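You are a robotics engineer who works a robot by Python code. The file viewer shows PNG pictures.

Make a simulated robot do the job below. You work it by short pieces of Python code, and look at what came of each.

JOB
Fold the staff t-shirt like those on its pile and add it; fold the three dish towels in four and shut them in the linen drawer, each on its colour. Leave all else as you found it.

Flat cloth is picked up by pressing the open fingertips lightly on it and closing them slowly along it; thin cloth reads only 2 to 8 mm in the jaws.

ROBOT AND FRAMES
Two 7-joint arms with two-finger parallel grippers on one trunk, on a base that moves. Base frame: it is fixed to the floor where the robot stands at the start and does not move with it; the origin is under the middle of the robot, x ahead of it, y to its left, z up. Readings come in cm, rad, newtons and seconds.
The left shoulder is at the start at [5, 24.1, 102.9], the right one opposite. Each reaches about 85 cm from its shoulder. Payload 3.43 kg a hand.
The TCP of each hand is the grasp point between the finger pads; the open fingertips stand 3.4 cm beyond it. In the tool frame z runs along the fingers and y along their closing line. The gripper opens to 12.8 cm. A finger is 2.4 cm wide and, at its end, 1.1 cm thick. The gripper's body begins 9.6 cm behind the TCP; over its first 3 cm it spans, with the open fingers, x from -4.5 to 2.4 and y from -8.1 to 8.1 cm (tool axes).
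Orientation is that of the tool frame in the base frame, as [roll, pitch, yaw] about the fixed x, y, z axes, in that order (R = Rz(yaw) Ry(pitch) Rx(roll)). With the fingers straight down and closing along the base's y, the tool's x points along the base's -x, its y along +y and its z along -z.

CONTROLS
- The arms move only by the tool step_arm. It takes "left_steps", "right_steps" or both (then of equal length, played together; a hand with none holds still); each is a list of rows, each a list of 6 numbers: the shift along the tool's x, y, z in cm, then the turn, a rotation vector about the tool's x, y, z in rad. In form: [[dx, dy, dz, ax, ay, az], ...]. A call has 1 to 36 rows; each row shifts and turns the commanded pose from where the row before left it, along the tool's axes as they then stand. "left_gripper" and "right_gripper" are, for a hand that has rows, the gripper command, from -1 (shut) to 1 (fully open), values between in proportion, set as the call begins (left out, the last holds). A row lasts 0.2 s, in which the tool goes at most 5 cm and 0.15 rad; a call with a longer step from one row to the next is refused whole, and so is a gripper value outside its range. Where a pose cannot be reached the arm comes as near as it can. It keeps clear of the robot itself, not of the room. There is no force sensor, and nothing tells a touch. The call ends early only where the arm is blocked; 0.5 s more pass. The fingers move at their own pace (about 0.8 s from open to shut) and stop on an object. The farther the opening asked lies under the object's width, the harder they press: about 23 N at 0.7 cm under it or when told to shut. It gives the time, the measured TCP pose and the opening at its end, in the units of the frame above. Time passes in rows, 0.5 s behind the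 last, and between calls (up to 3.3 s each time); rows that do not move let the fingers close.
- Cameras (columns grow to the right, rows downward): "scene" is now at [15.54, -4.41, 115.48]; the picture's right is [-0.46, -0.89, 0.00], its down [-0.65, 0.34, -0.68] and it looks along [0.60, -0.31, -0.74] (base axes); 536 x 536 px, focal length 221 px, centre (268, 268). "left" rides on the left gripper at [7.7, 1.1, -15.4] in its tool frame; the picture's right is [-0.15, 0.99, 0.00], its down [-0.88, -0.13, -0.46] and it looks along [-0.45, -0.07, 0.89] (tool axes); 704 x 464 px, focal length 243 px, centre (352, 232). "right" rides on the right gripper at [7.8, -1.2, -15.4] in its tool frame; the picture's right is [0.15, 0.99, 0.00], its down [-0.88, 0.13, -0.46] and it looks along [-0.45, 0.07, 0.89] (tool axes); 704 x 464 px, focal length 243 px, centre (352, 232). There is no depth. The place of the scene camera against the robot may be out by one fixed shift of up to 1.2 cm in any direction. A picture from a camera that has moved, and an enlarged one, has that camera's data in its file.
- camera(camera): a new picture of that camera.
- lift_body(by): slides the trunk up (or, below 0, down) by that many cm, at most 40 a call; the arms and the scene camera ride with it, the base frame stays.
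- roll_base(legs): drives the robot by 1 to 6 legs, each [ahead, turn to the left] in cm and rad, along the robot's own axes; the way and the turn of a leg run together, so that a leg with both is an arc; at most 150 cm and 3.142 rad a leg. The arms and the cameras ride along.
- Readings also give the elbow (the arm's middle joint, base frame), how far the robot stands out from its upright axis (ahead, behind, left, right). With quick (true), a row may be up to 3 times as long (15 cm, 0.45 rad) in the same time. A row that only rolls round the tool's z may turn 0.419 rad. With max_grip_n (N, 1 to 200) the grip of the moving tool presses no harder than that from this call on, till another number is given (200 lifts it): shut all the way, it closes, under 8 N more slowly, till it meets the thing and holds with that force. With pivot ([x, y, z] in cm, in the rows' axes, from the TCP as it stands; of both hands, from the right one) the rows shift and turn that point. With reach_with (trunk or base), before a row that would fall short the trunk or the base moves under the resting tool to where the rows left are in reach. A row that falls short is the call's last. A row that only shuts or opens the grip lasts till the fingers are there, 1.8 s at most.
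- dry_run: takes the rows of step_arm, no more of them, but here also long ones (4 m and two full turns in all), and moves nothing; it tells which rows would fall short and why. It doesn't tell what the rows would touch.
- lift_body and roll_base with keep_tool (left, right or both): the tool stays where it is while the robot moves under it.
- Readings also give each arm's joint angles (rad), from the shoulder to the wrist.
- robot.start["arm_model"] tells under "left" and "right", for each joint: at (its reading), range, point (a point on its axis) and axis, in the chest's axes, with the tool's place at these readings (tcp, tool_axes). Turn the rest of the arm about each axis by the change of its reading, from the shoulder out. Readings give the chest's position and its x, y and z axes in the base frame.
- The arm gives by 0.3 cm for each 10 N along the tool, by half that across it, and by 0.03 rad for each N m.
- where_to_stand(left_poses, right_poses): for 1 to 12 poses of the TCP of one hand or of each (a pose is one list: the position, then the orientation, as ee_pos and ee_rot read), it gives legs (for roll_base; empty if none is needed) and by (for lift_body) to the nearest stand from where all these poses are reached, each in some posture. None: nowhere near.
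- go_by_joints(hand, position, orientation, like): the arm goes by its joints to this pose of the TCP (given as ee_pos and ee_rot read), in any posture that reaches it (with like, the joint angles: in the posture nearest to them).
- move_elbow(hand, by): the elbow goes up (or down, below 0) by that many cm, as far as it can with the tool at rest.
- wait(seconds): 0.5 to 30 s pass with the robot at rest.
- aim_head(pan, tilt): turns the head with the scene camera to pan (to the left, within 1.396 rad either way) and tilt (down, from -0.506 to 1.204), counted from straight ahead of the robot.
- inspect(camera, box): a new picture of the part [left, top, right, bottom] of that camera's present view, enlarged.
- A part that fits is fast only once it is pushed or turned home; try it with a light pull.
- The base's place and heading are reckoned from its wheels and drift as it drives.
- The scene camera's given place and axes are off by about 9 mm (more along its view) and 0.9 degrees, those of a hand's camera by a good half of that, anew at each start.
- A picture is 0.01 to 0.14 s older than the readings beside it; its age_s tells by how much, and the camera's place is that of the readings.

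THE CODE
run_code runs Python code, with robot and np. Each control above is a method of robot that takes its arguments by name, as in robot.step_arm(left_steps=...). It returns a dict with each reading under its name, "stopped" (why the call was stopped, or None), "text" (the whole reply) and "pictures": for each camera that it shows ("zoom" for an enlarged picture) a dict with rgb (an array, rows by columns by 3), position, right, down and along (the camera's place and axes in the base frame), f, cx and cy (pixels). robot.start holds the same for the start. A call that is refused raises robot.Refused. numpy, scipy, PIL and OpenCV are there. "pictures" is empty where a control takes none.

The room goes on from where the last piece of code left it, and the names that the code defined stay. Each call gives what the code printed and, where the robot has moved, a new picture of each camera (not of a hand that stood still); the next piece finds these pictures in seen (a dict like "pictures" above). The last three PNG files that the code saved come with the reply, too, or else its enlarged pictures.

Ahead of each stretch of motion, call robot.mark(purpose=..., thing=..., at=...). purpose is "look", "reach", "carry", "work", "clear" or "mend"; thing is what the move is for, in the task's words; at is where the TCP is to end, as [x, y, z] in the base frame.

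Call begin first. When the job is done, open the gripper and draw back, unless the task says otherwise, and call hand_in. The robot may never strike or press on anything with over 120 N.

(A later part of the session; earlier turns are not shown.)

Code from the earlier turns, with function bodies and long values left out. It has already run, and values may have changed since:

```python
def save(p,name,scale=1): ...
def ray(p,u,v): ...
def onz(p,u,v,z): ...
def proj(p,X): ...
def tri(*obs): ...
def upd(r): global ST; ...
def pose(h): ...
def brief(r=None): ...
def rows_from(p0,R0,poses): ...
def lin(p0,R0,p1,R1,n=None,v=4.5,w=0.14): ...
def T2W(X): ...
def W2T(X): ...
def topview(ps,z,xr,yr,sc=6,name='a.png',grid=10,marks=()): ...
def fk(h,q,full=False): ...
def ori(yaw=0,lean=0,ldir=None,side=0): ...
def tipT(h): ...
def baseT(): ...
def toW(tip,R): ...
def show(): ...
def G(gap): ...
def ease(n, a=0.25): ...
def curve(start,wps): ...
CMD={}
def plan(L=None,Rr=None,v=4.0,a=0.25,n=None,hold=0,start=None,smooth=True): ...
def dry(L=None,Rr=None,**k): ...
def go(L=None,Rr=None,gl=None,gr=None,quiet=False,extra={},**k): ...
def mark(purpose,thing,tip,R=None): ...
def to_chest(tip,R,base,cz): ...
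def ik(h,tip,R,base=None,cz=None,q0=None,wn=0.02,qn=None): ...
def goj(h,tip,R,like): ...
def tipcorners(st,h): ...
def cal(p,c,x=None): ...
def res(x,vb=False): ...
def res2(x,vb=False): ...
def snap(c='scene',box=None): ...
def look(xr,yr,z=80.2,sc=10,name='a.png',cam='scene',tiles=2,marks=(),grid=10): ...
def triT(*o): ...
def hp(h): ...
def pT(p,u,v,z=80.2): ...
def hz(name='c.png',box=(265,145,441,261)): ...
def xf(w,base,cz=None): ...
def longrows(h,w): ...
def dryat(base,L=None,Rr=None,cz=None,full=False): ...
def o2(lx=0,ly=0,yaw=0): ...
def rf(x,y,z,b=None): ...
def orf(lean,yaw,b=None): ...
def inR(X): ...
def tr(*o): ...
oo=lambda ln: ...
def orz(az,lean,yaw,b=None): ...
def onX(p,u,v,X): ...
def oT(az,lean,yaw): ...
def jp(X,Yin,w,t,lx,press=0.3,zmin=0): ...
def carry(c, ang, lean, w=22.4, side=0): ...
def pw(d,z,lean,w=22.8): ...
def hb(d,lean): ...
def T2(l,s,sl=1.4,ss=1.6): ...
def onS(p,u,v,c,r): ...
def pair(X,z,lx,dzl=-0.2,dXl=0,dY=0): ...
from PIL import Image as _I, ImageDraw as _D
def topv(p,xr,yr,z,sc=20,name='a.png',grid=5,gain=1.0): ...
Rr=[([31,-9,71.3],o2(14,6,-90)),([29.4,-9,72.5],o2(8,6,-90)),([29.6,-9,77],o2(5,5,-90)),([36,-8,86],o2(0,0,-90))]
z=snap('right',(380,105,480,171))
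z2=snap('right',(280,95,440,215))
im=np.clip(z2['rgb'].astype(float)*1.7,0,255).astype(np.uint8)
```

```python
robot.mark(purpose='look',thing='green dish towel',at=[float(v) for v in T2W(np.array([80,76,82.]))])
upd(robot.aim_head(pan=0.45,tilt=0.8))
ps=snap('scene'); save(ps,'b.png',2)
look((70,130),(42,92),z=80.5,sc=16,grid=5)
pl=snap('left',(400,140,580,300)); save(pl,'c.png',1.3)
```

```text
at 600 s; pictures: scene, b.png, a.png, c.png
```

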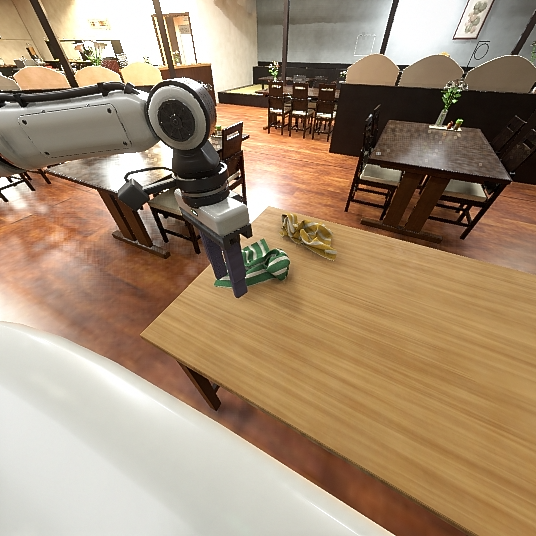

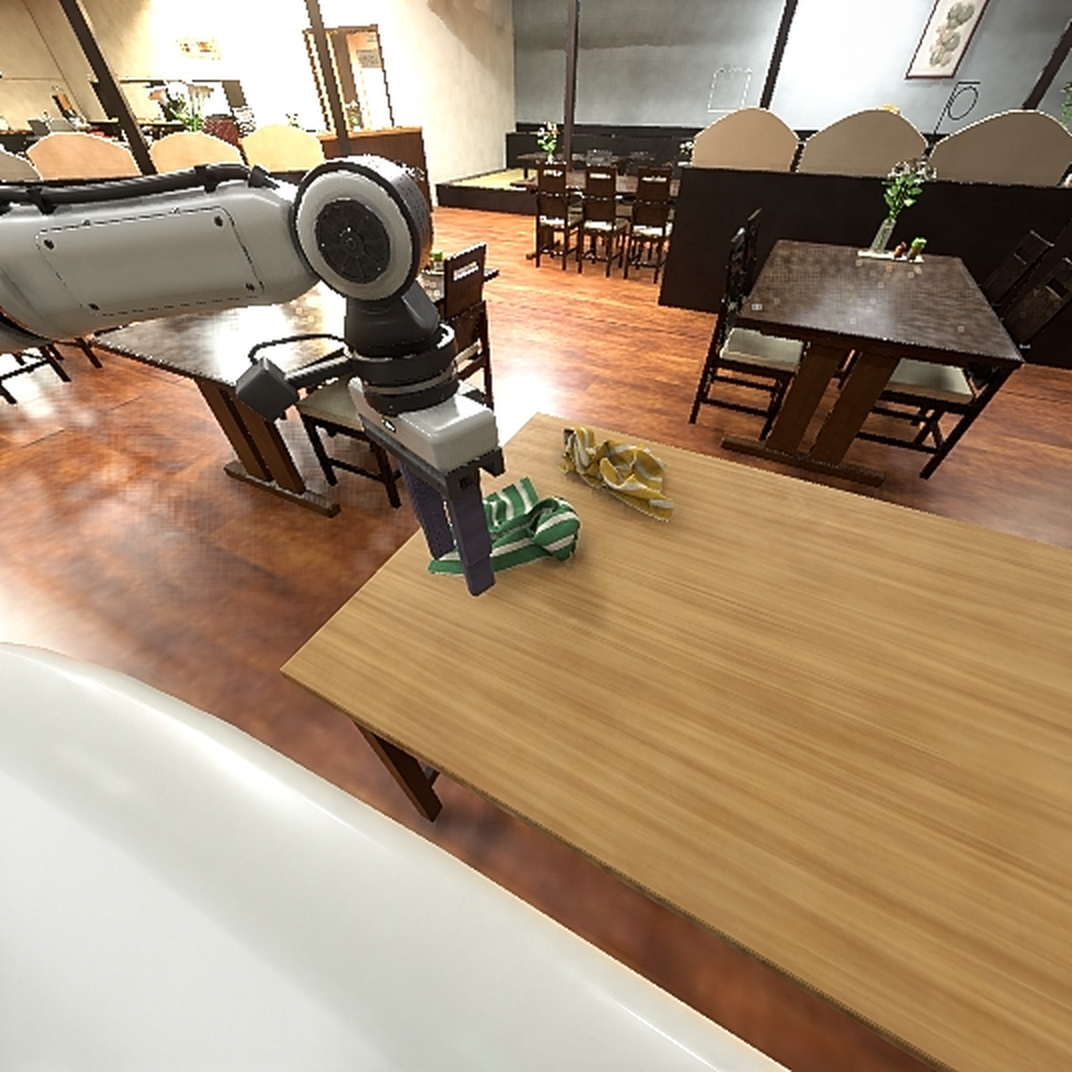

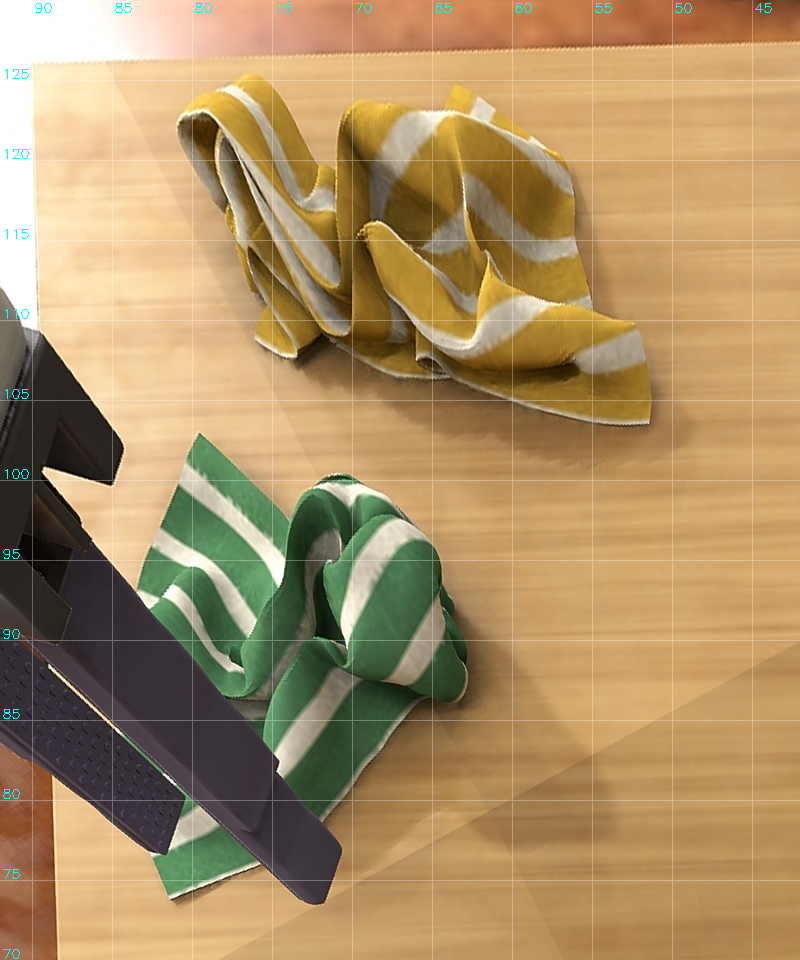

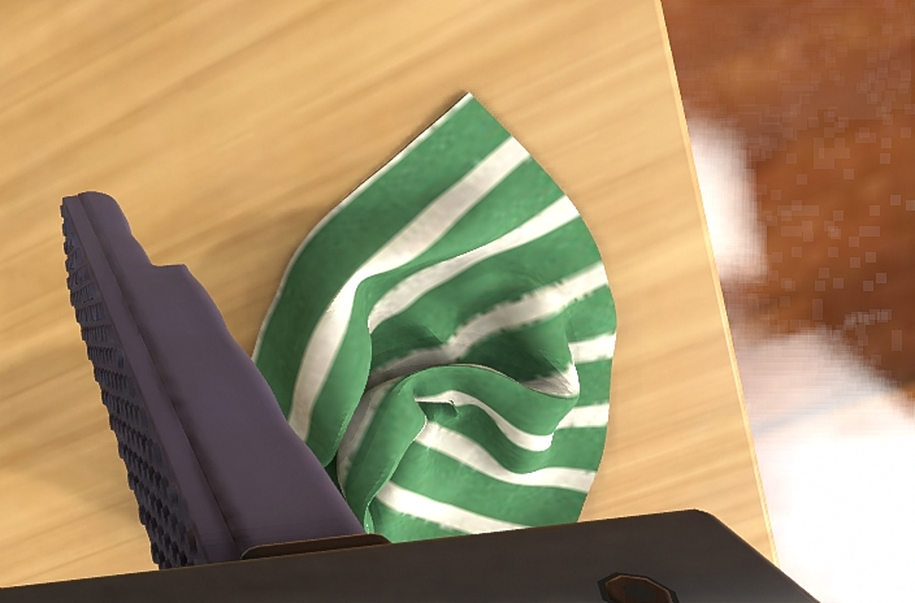

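```python
c0=pT(pl,468/1.3,92/1.3,80.3); e1=pT(pl,340/1.3,205/1.3,80.3); e2=pT(pl,528/1.3,153/1.3,80.3)
print(c0,e1,e2, np.degrees(np.arctan2(*(e1-c0)[1::-1])), np.degrees(np.arctan2(*(e2-c0)[1::-1])))
print(triT((pl,468/1.3,92/1.3),(ps,429/2,572/2)))
L=[([70,74,96],o2(0,-3,-45)),([76.3,80.8,86],o2(0,0,-65))]
Rr=[([50,-7,95],o2(0,0,-80)),([64,10,103],o2(10,0,-30))]
dry(L,Rr,start=CMD,v=4,a=0.14)
```

```text
[74.15 81.34 80.3 ] [76.62 75.28 80.3 ] [77.88 82.91 80.3 ] -67.79292903644026 22.75190229405081
(array([74.19, 81.37, 80.22]), [0.01, 0.01])
13 rows: every row is in reach
at 600 s; pictures: scene
```

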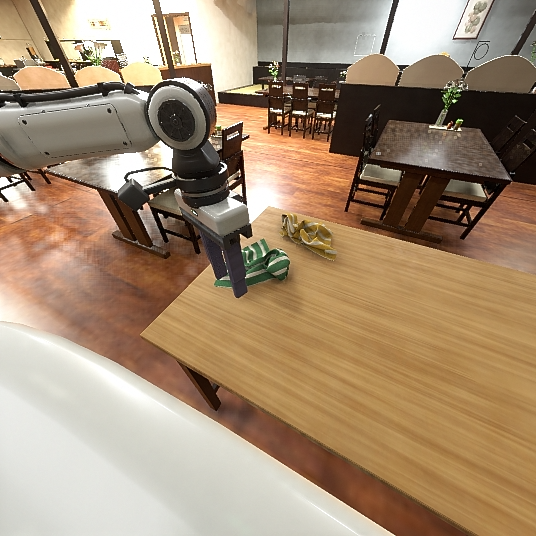

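```python
oG=o2(0,0,-67.5)
L=[([71,74,94],o2(0,-3,-48)),([76.7,80.9,83],oG)]
Rr=[([50,-7,95],o2(0,0,-80)),([64,10,103],o2(10,0,-30))]
mark('reach','green dish towel',[76.7,80.9,79.9],oG)
go(L,Rr,gl=3.0,gr=6,start=CMD,v=4,a=0.14)
a=snap('left',(270,120,450,239)); save(a,'a.png',1.3)
```

```text
err left [-0.08 -0.06 -0.32] 0.3 deg
 err right [-0.06 -0.17 -0.06] 0.1 deg
t 602.8 stopped None baseT [27.96 39.59  0.04] chest z 120.54
  left tip [76.62 80.84 82.68] z [-0. -0. -1.] x [-0.38  0.92 -0.  ] gap 3.02 elb [ 50.  90. 118.] q [ 1.5   0.99 -1.81  1.41  1.58 -1.26 -0.81]
  right tip [ 63.94   9.83 102.94] z [ 0.17  0.   -0.99] x [-0.85  0.5  -0.15] gap 6.0 elb [ 38. -10. 137.] q [-0.06  2.13  0.2   2.35  1.94 -1.16  1.39]
at 603 s; pictures: scene, right, left, a.png
```

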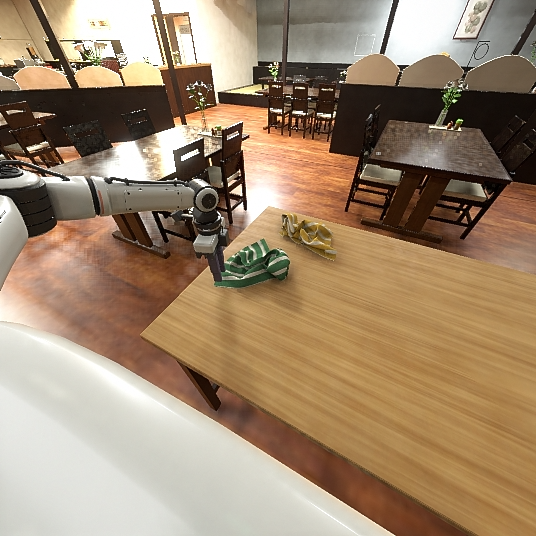

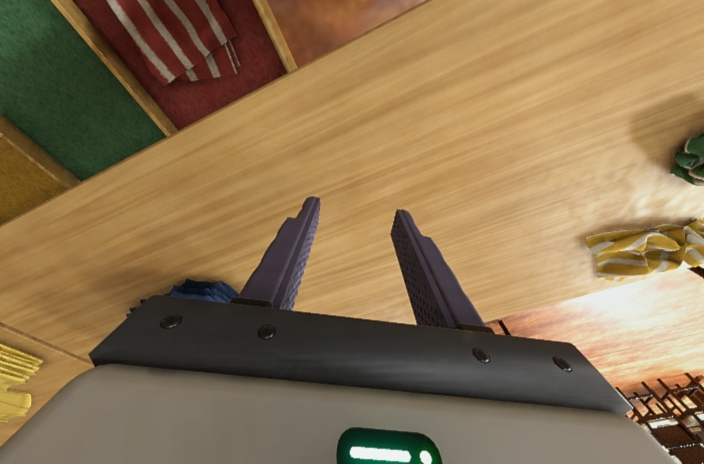

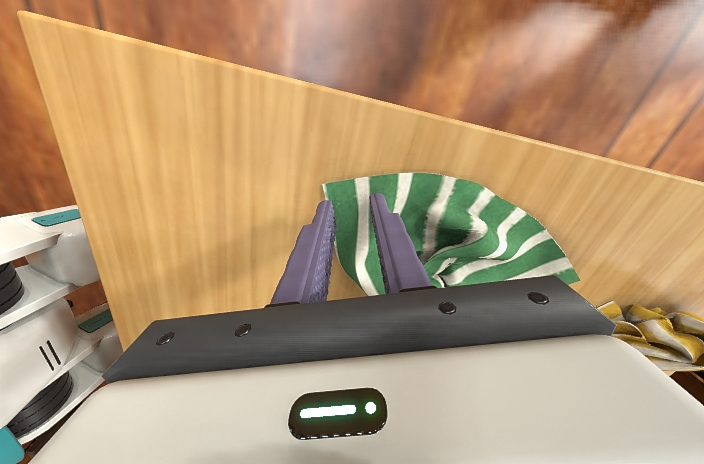

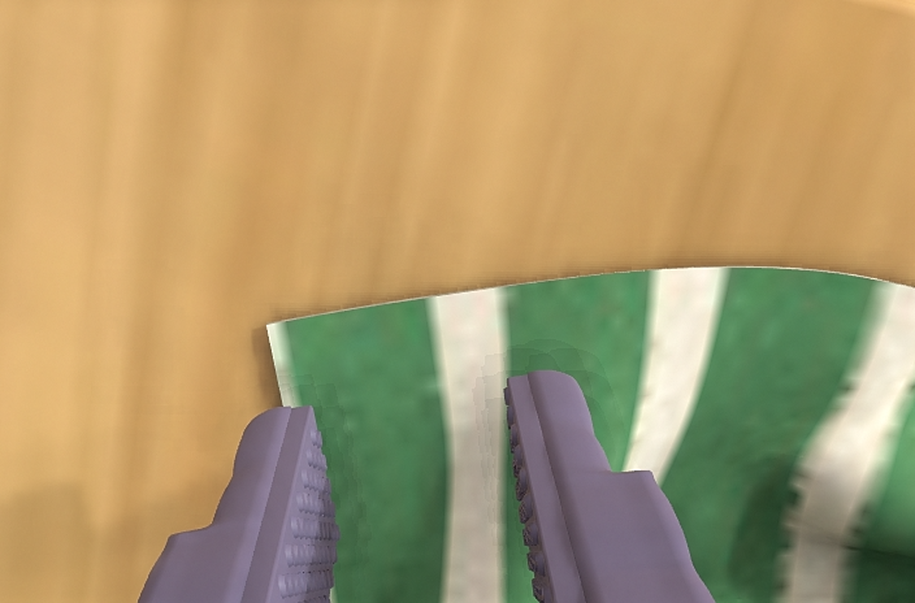

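```python
c1=pT(a,267/1.3,324/1.3,80.25); e=pT(a,470/1.3,291/1.3,80.25); print(c1,e)
t,R=tipT('left'); Rm=R.as_matrix()
print('corner in tool axes',Rm.T@(c1-t), 'edge',Rm.T@(e-t))
for (u,v) in [(314,407),(507,379)]:
    print(Rm.T@(pT(a,u/1.3,v/1.3,t[2])-t))
```

```text
[73.8  81.42 80.25] [77.12 82.84 80.25]
corner in tool axes [ 1.62 -2.38  2.44] edge [1.67 1.24 2.42]
[ 0.81 -1.51  0.  ]
[ 0.82  1.62 -0.01]
at 603 s; pictures: none, as the robot has not moved
```

```python
go([([76.42,81.1,79.85],oG)],None,start=CMD,n=3,quiet=True)
mark('work','green dish towel',[76.42,81.1,79.85],oG)
go([([76.42,81.1,79.85],oG)],None,gl=0,start=CMD,n=1,hold=4)
a=snap('left',(270,120,450,239)); save(a,'a.png',1)
mark('carry','green dish towel',[82,48,131],o2(0,-25,-90))
go([([77.5,79.5,86],oG)],None,start=CMD,v=2.5)
b=snap('left',(270,120,450,239)); save(b,'b.png',1)
```

```text
err left [ 0.06 -0.01  0.37] 0.5 deg
t 605.7 stopped None baseT [27.96 39.59  0.04] chest z 120.58
  left tip [76.48 81.09 80.22] z [ 0. -0. -1.] x [-0.38  0.93 -0.  ] gap 0.76 elb [ 50.  90. 117.] q [ 1.44  0.98 -1.81  1.38  1.57 -1.21 -0.82]
  right tip [ 63.91   9.77 102.98] z [ 0.18  0.   -0.98] x [-0.85  0.5  -0.15] gap 6.0 elb [ 38. -10. 137.] q [-0.06  2.13  0.2   2.35  1.93 -1.16  1.39]
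 err left [-0.07 -0.2  -0.24] 0.4 deg
t 606.7 stopped None baseT [27.96 39.59  0.04] chest z 120.76
  left tip [77.43 79.3  85.76] z [ 0. -0. -1.] x [-0.38  0.93 -0.  ] gap 0.7 elb [ 50.  89. 120.] q [ 1.54  0.98 -1.79  1.43  1.59 -1.33 -0.78]
  right tip [ 63.95   9.86 102.91] z [ 0.17  0.   -0.98] x [-0.85  0.5  -0.15] gap 6.0 elb [ 38. -10. 138.] q [-0.06  2.13  0.2   2.35  1.93 -1.15  1.39]
at 607 s; pictures: scene, left, a.png, b.png
```

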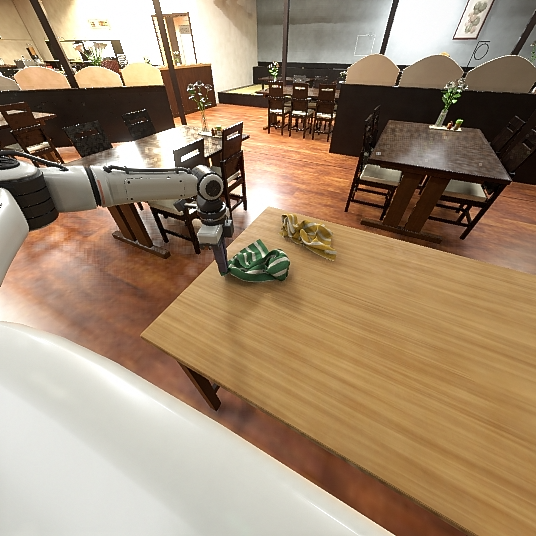

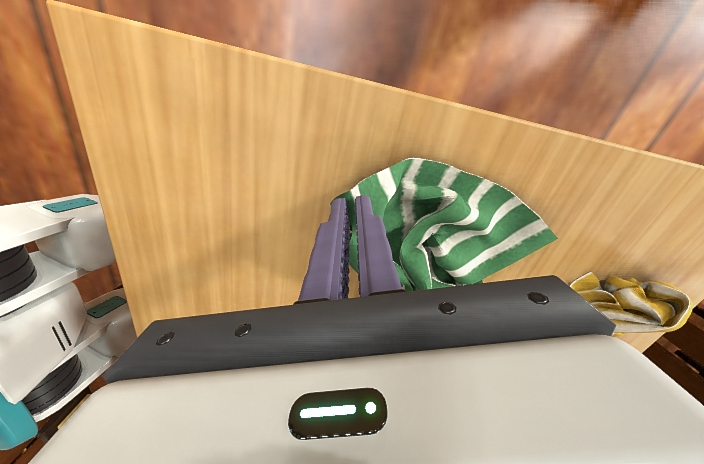

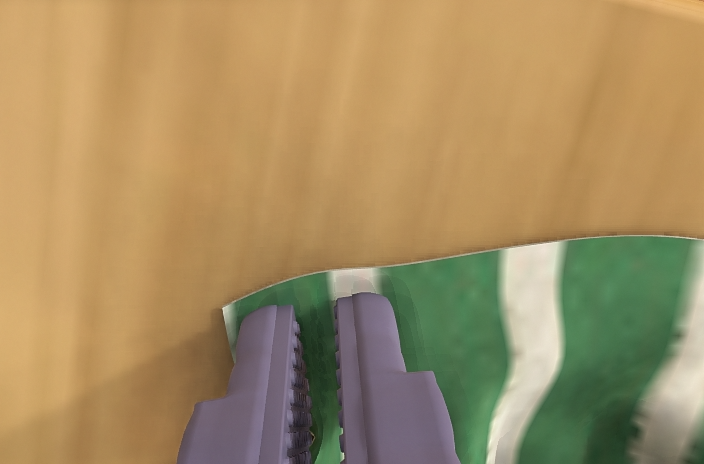

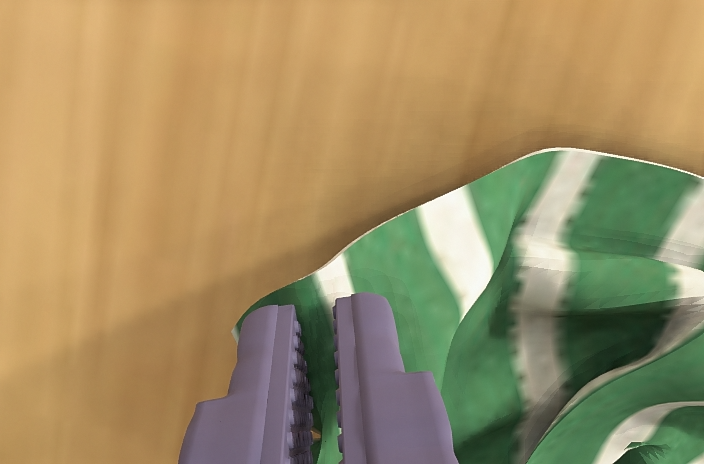

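```python
L=[([81,73,98],o2(0,-5,-72)),([82,62,114],o2(0,-15,-80)),([82,50,131],o2(0,-25,-90))]
dry(L,None,start=CMD,v=3)
go(L[:1],None,start=CMD,v=2.5)
b=snap('left',(270,120,450,239)); save(b,'b.png',1)
```

```text
21 rows: every row is in reach
 err left [-0.05 -0.22 -0.15] 0.3 deg
t 608.5 stopped None baseT [27.96 39.59  0.04] chest z 120.64
  left tip [80.95 72.78 97.85] z [-0.   -0.09 -1.  ] x [-0.31  0.95 -0.09] gap 0.7 elb [ 53.  87. 124.] q [ 1.72  0.83 -1.68  1.33  1.75 -1.56 -0.81]
  right tip [ 63.97   9.86 102.91] z [ 0.18  0.   -0.98] x [-0.85  0.5  -0.15] gap 6.0 elb [ 38. -10. 138.] q [-0.06  2.13  0.2   2.35  1.93 -1.16  1.39]
at 609 s; pictures: scene, left, b.png
```

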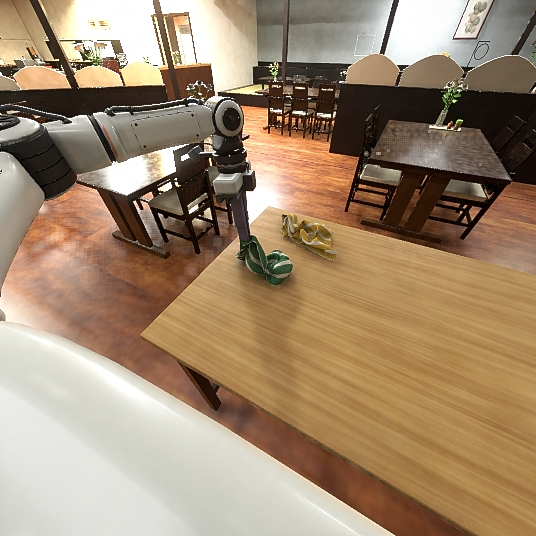

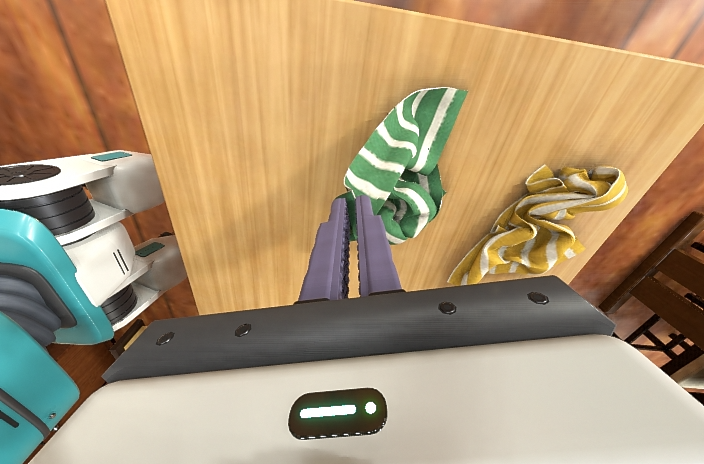

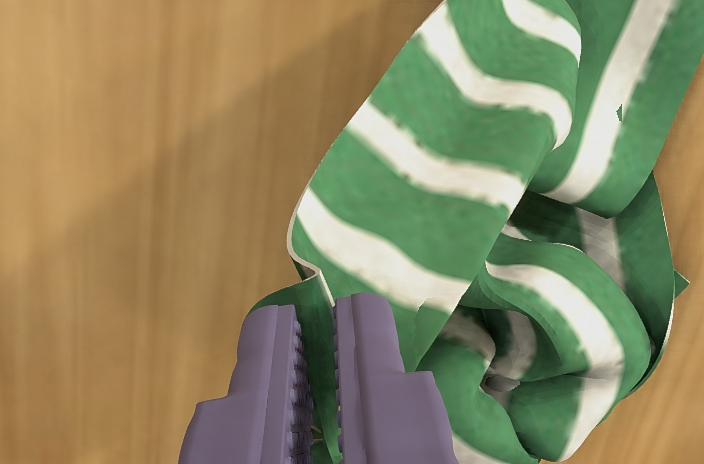

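```python
go(L[1:],None,start=CMD,v=3,hold=3)
upd(robot.aim_head(pan=0.1,tilt=0.6))
z=snap('scene',(130,40,430,340)); save(z,'a.png',1.8)
```

```text
err left [-0.1   0.02 -0.28] 0.3 deg
t 612.8 stopped None baseT [27.96 39.59  0.04] chest z 120.68
  left tip [ 81.9   50.02 130.72] z [-0.   -0.43 -0.9 ] x [-0.    0.9  -0.43] gap 0.7 elb [ 58.  66. 138.] q [ 2.14  0.09 -1.37  0.35  2.03 -2.02 -1.06]
  right tip [ 63.96   9.87 102.9 ] z [ 0.17  0.   -0.98] x [-0.85  0.5  -0.15] gap 6.0 elb [ 38. -10. 138.] q [-0.06  2.13  0.2   2.35  1.93 -1.16  1.39]
at 614 s; pictures: scene, left, a.png
```

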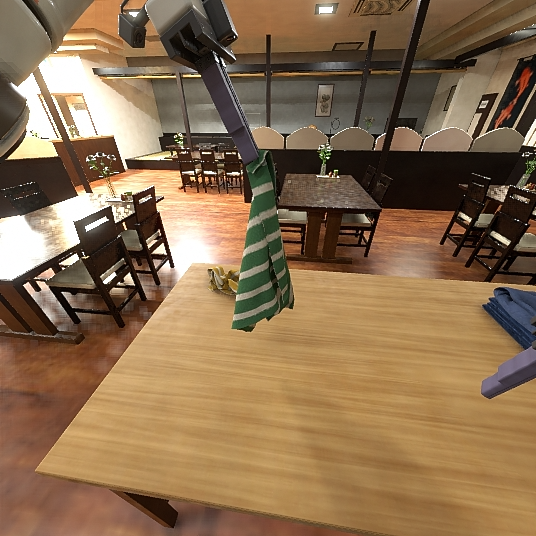

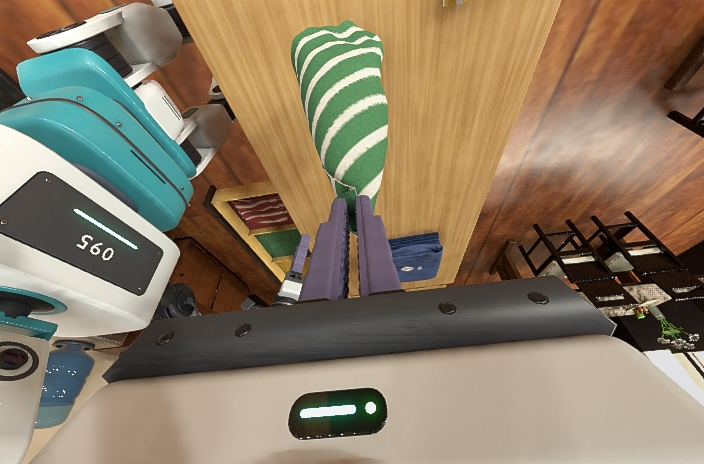

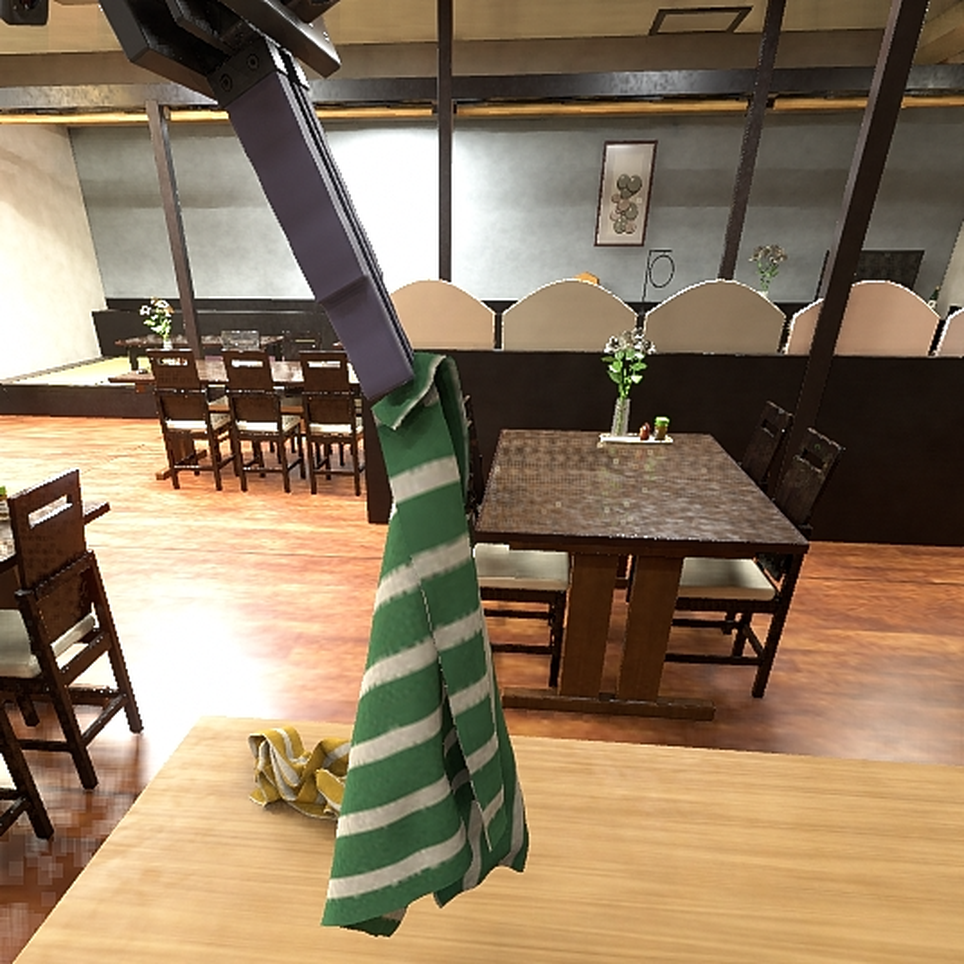

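```python
z=snap('scene',(215,225,325,335)); save(z,'a.png',1.8)
z2=snap('scene',(215,135,315,235)); save(z2,'b.png',1.5)
pl=snap('left',(250,0,450,220)); save(pl,'c.png',1.4)
print(W2T(np.array(z['position'])))
```

```text
[ 44.55  41.77 135.94]
at 619 s; pictures: a.png, b.png, c.png
```

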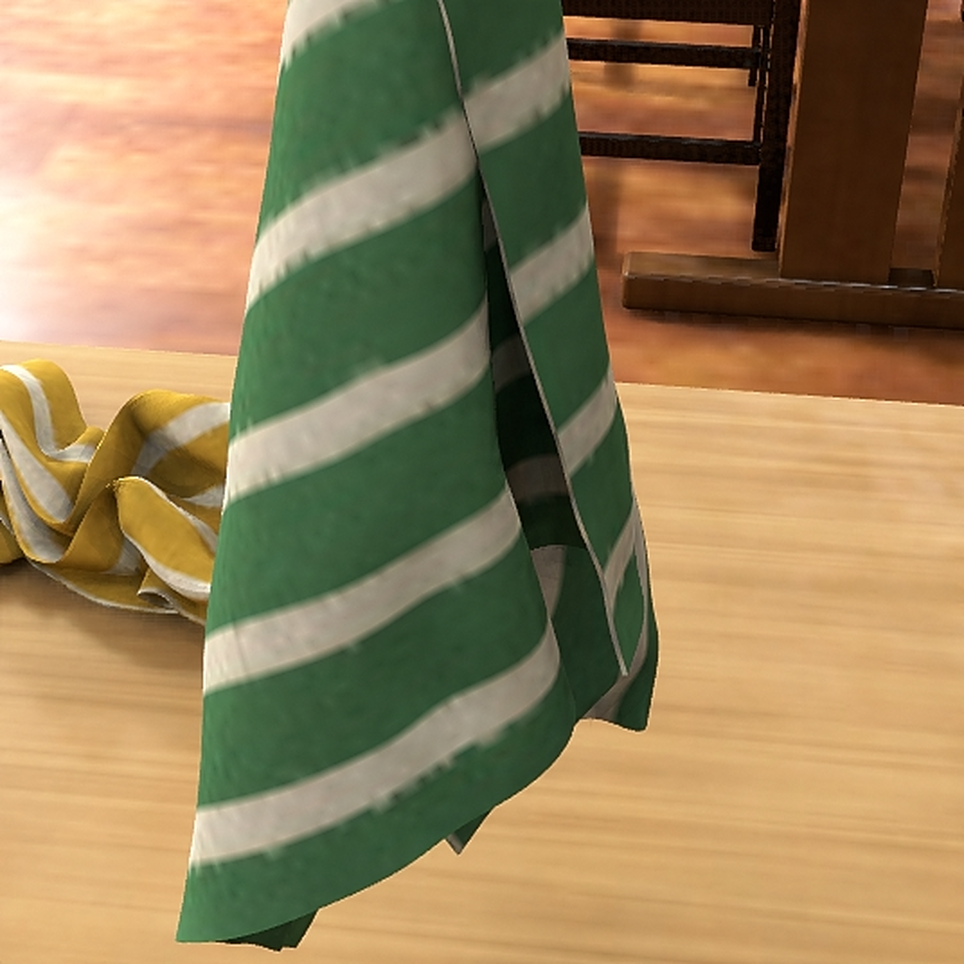

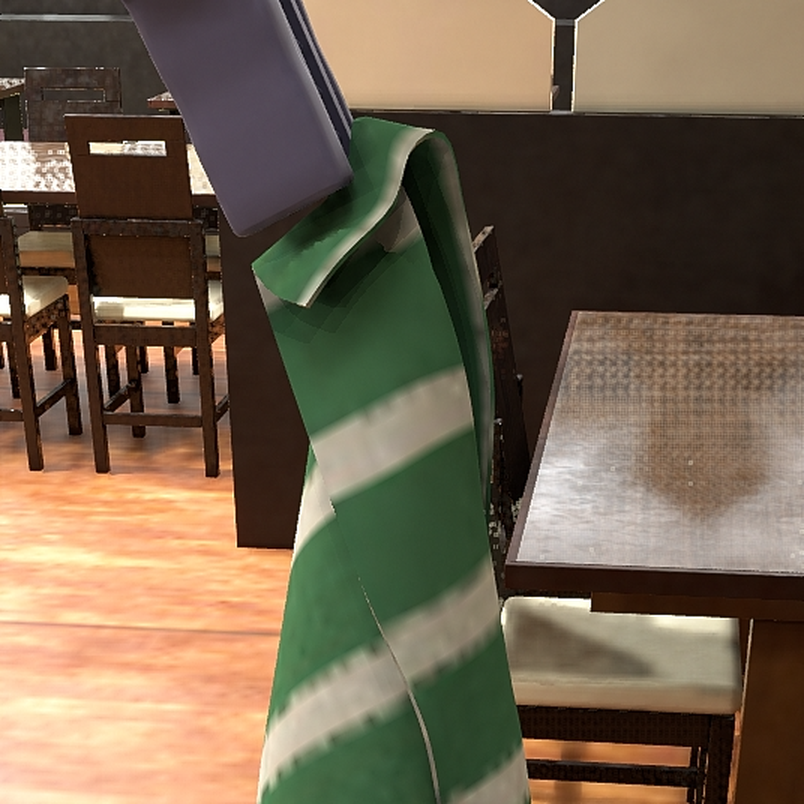

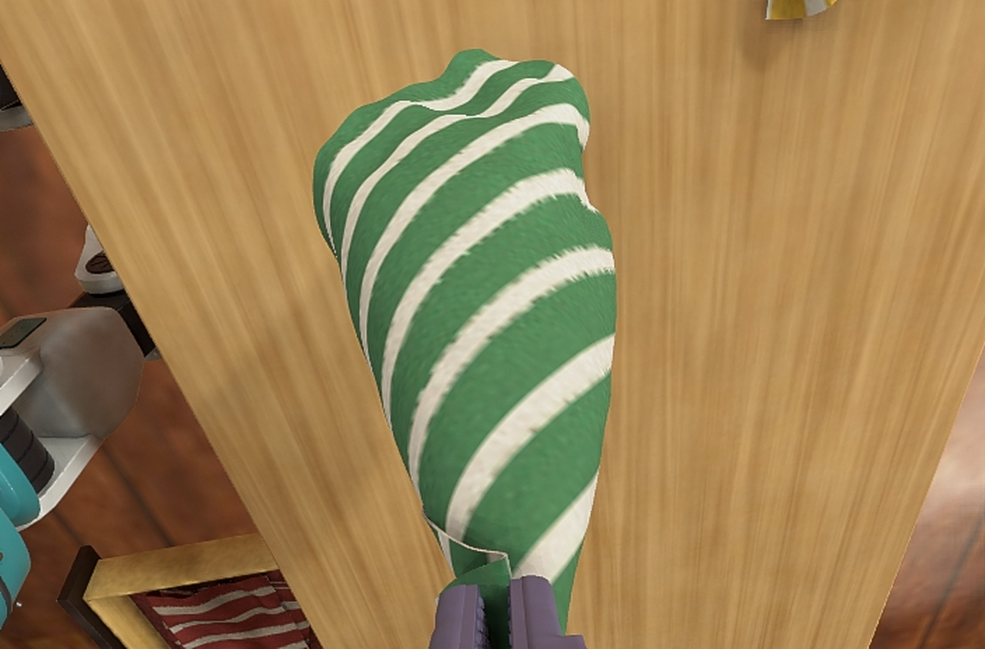

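```python
print(np.round(oT(50,82,0).as_matrix(),2))
for tip,az in (([72,33,98],55),([76,34,98],70),([70,35,98],45)):
    Rr=[([68,20,102],oT(az,40,-20)),(tip,oT(az,82,0))]
    print(tip,az,end=' '); dry(None,Rr,start=CMD,v=4,a=0.14)
print(onX(z,458/1.8,853/1.8,82),onX(z,280/1.8,950/1.8,82),onX(z,625/1.8,675/1.8,79))
```

```text
[[-0.09 -0.77  0.64]
 [-0.11  0.64  0.76]
 [-0.99  0.   -0.14]]
[72, 33, 98] 55 18 rows: every row is in reach
[76, 34, 98] 70 20 rows: every row is in reach
[70, 35, 98] 45 17 rows: right hand would fall short: row 10, 11, 12, 13, 14, 15, 16, 17 (row 10: joint 4 at its end (1 is at the shoulder); short by 0.8 cm and 0.052 rad; another posture of the arm reaches the last pose; with reach_with the robot looks for a place from which the rows are in reach)
[82.  47.7 94.5] [82.   53.11 89.41] [ 79.    43.2  104.56]
at 619 s; pictures: scene
```

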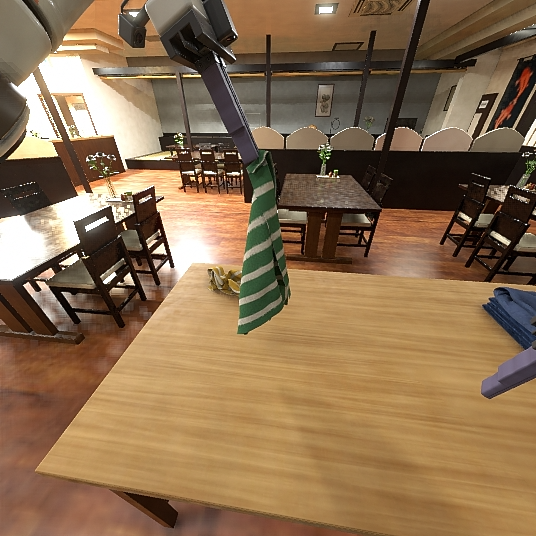

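```python
Rr=[([68,20,101],oT(62,40,-20)),([74,34,95],oT(62,82,0))]
dry(None,Rr,start=CMD,v=4,a=0.14)
mark('reach','green dish towel',[80,46,94],oT(62,82,0))
go(None,Rr,start=CMD,v=4,a=0.14,hold=2)
pr=snap('right',(150,20,560,290)); save(pr,'a.png',1.5)
z=snap('scene',(215,240,325,350)); save(z,'b.png',1.6)
```

```text
19 rows: every row is in reach
 err right [-0.28  0.   -0.17] 0.2 deg
t 623.0 stopped None baseT [27.96 39.59  0.04] chest z 120.68
  left tip [ 81.9   50.02 130.71] z [-0.   -0.43 -0.9 ] x [-0.    0.9  -0.43] gap 0.7 elb [ 58.  66. 138.] q [ 2.14  0.09 -1.37  0.35  2.03 -2.02 -1.06]
  right tip [73.72 34.   94.83] z [ 0.46  0.87 -0.14] x [-0.07 -0.12 -0.99] gap 6.0 elb [ 38.  -8. 101.] q [ 0.04  0.92 -0.51  2.04  2.09 -0.38 -1.32]
at 623 s; pictures: scene, right, a.png, b.png
```

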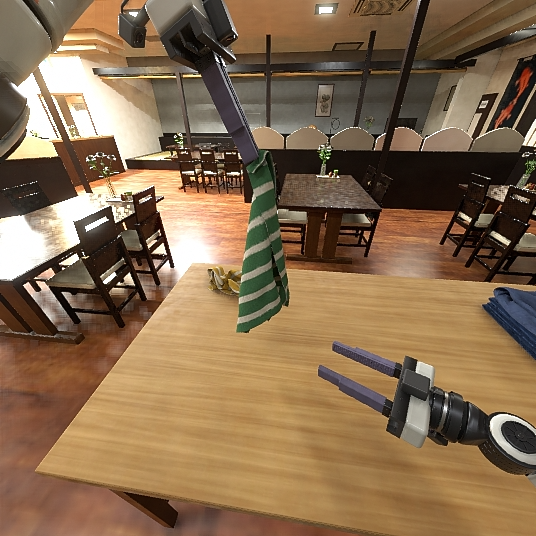

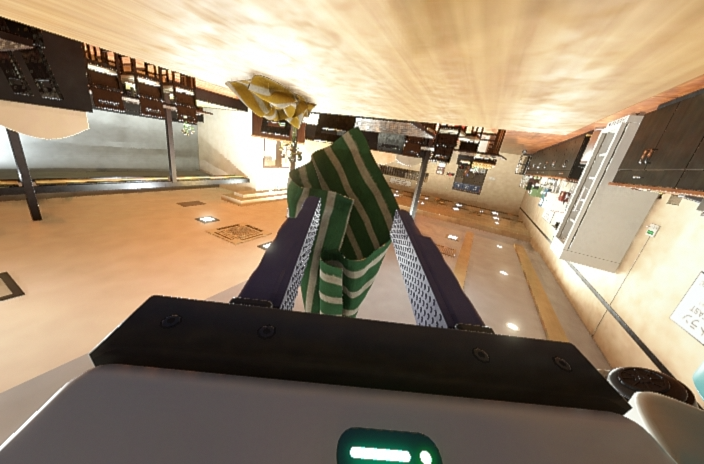

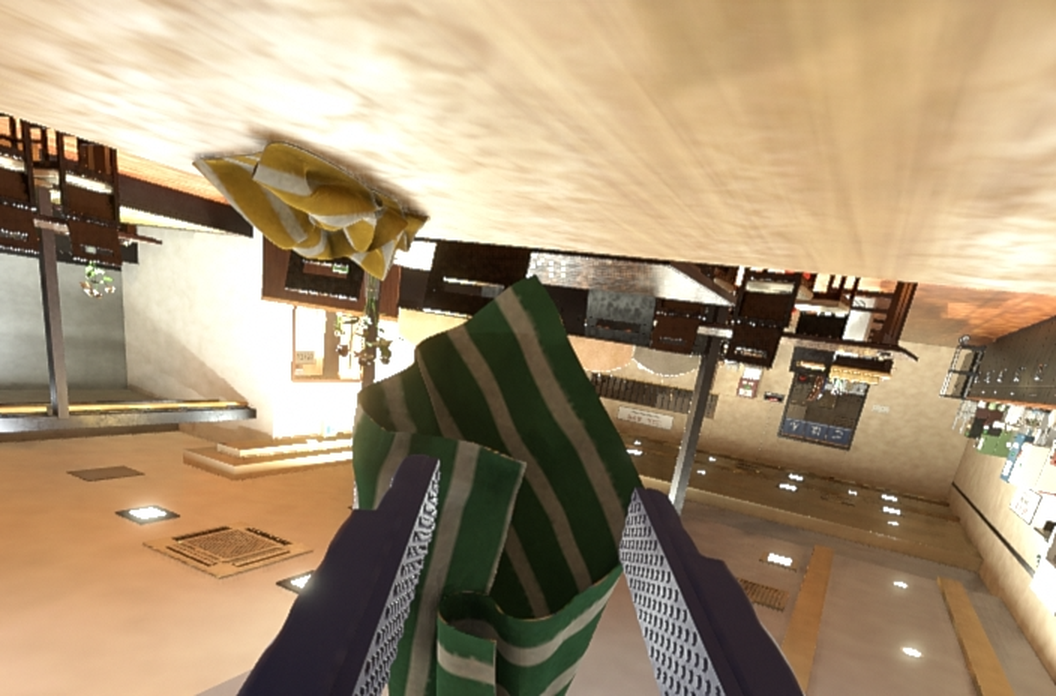

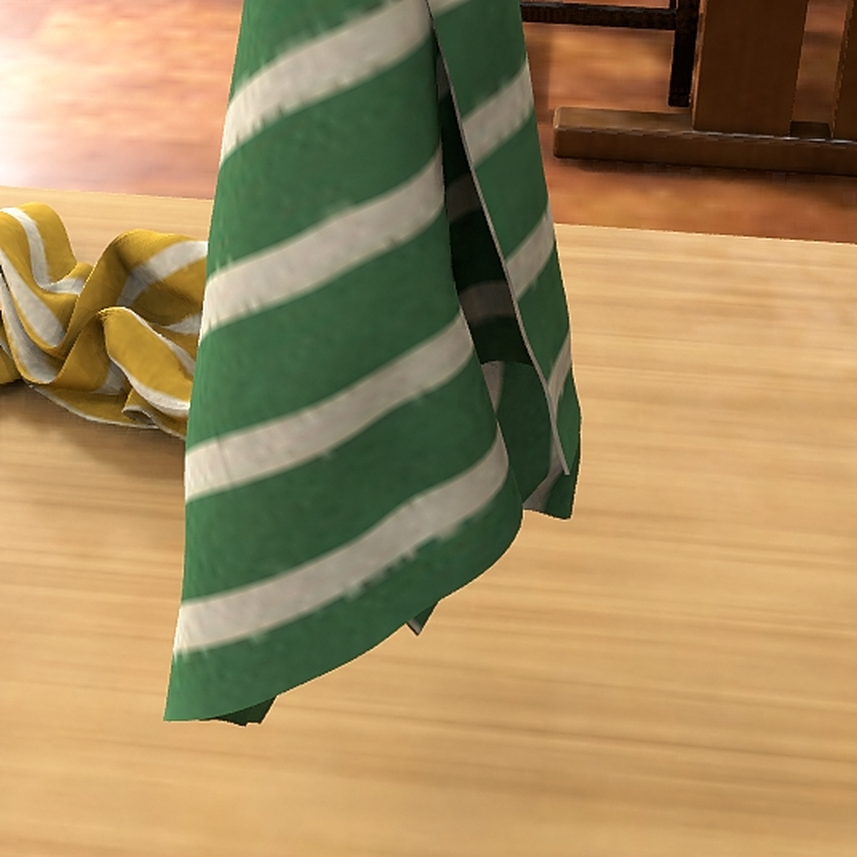

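```python
C=triT((pr,525/1.5,462/1.5),(z,417/1.6,635/1.6)); print('corner',C)
print('hem turn',triT((pr,360/1.5,415/1.5),(z,571/1.6,518/1.6)))
print('stripe2',triT((pr,402/1.5,433/1.5),(z,535/1.6,513/1.6)))
print('lowest',triT((pr,535/1.5,276/1.5),(z,255/1.6,724/1.6)))
print('short nb',triT((pr,495/1.5,640/1.5),(z,567/1.6,472/1.6)))
p2=snap('right',(290,170,400,243)); im=np.clip(p2['rgb'].astype(float)*1.8,0,255).astype(np.uint8); _I.fromarray(im).resize((1056,696)).save('a.png')
```

```text
corner (array([80.39, 47.11, 96.65]), [0.04, 0.04])
hem turn (array([88.  , 42.77, 95.21]), [0.33, 0.33])
stripe2 (array([86.61, 44.15, 96.16]), [0.04, 0.04])
lowest (array([84.57, 53.58, 86.64]), [0.12, 0.12])
short nb (array([ 78.63,  42.91, 105.31]), [0.01, 0.01])
at 623 s; pictures: a.png
```

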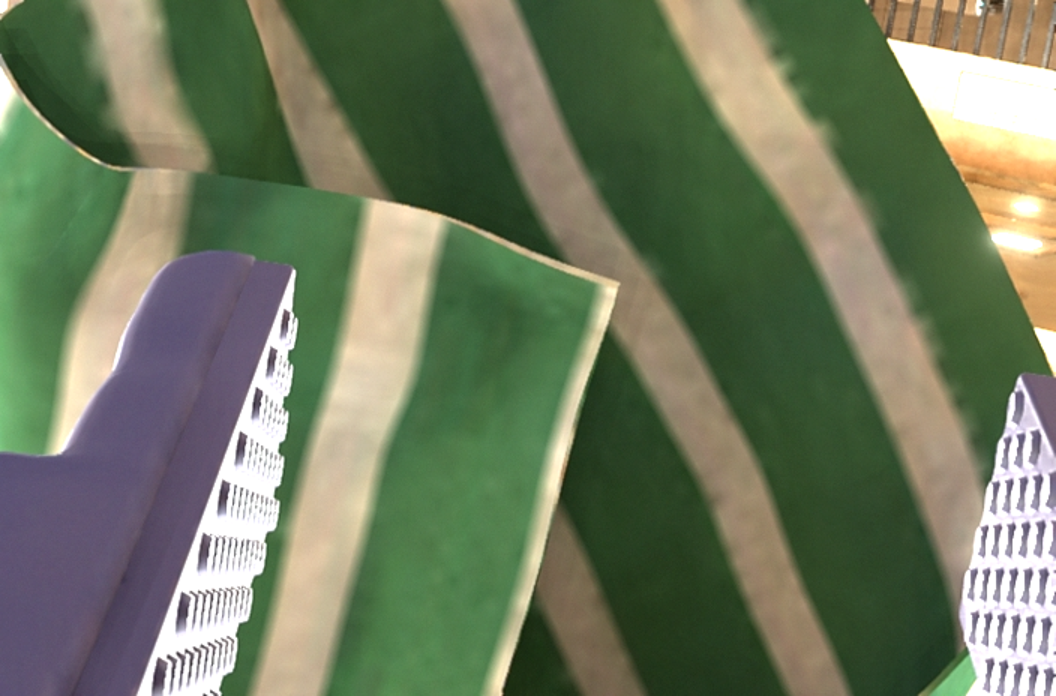

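```python
def epi(pa,pts,pb,curve):
    # match points of picture pa with a polyline in pb
    cv=np.array(curve,float); S=np.concatenate([np.linspace(cv[i],cv[i+1],40) for i in range(len(cv)-1)])
    for (u,v) in pts:
        res=[triT((pa,u,v),(pb,s[0],s[1])) for s in S]
        e=np.array([r_[1][0] for r_ in res]); idx=[i for i in range(1,len(e)-1) if e[i]<=e[i-1] and e[i]<=e[i+1] and e[i]<0.4]
        print((round(u),round(v)),[ (np.round(res[i][0],1).tolist(),round(float(e[i]),2)) for i in idx[:3]])
hemR=np.array([(495,640),(460,636),(438,615),(445,597),(485,596),(505,615),(535,620),(580,597),(618,570),(640,490),(590,380),(535,276)])/1.5
epi(z,np.array([(522,520),(490,575),(430,610),(350,662),(270,698),(165,718),(500,362)])/1.6,pr,hemR)
```

```text
(326, 325) [([79.0, 43.8, 103.5], 0.39), ([78.9, 43.8, 103.6], 0.38), ([78.8, 43.8, 103.6], 0.36)]
(306, 359) [([76.4, 44.6, 103.5], 0.01)]
(269, 381) [([75.6, 46.1, 102.9], 0.01), ([75.6, 46.1, 102.8], 0.02)]
(219, 414) [([74.6, 48.0, 101.7], 0.0), ([74.5, 48.1, 101.6], 0.16)]
(169, 436) [([74.8, 50.3, 99.7], 0.01)]
(103, 449) [([75.3, 53.4, 97.9], 0.14), ([75.3, 53.4, 97.9], 0.14), ([75.4, 53.4, 97.8], 0.14)]
(312, 226) [([81.0, 45.0, 106.8], 0.01), ([81.1, 45.0, 106.8], 0.01), ([81.5, 44.8, 106.7], 0.27)]
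at 623 s; pictures: none, as the robot has not moved
```

```python
from scipy.spatial.transform import Rotation as Rot_
Rz=lambda d: Rot_.from_euler('z',d,degrees=True)
oH=Rz(50)*o2(0,-25,-90)
L=[([82,50,131],oH)]; Rr=[([76.8,39.3,97.5],oT(50,88,0))]
dry(L,Rr,start=CMD,n=12)
mark('reach','green dish towel',[84.8,49,98],oT(50,88,0))
go(L,Rr,gr=4.5,start=CMD,n=12,hold=3)
pr=snap('right',(250,110,470,255)); save(pr,'a.png',1.5)
z=snap('scene',(215,240,325,350)); save(z,'b.png',1.6)
```

```text
12 rows: every row is in reach
 err left [-0.02  0.13 -0.14] 0.5 deg
 err right [-0.22  0.03  0.03] 0.3 deg
t 626.2 stopped None baseT [27.96 39.59  0.04] chest z 120.68
  left tip [ 81.98  50.13 130.86] z [ 0.32 -0.28 -0.91] x [-0.69  0.58 -0.43] gap 0.71 elb [ 54.  75. 139.] q [ 2.26  0.39 -1.54  1.09  2.02 -1.66  0.09]
  right tip [76.58 39.33 97.53] z [ 0.64  0.77 -0.03] x [-0.02 -0.03 -1.  ] gap 4.51 elb [ 45.  -7. 103.] q [ 0.49  0.93 -1.15  2.1   2.07  0.27 -1.25]
at 627 s; pictures: scene, right, left, a.png, b.png
```

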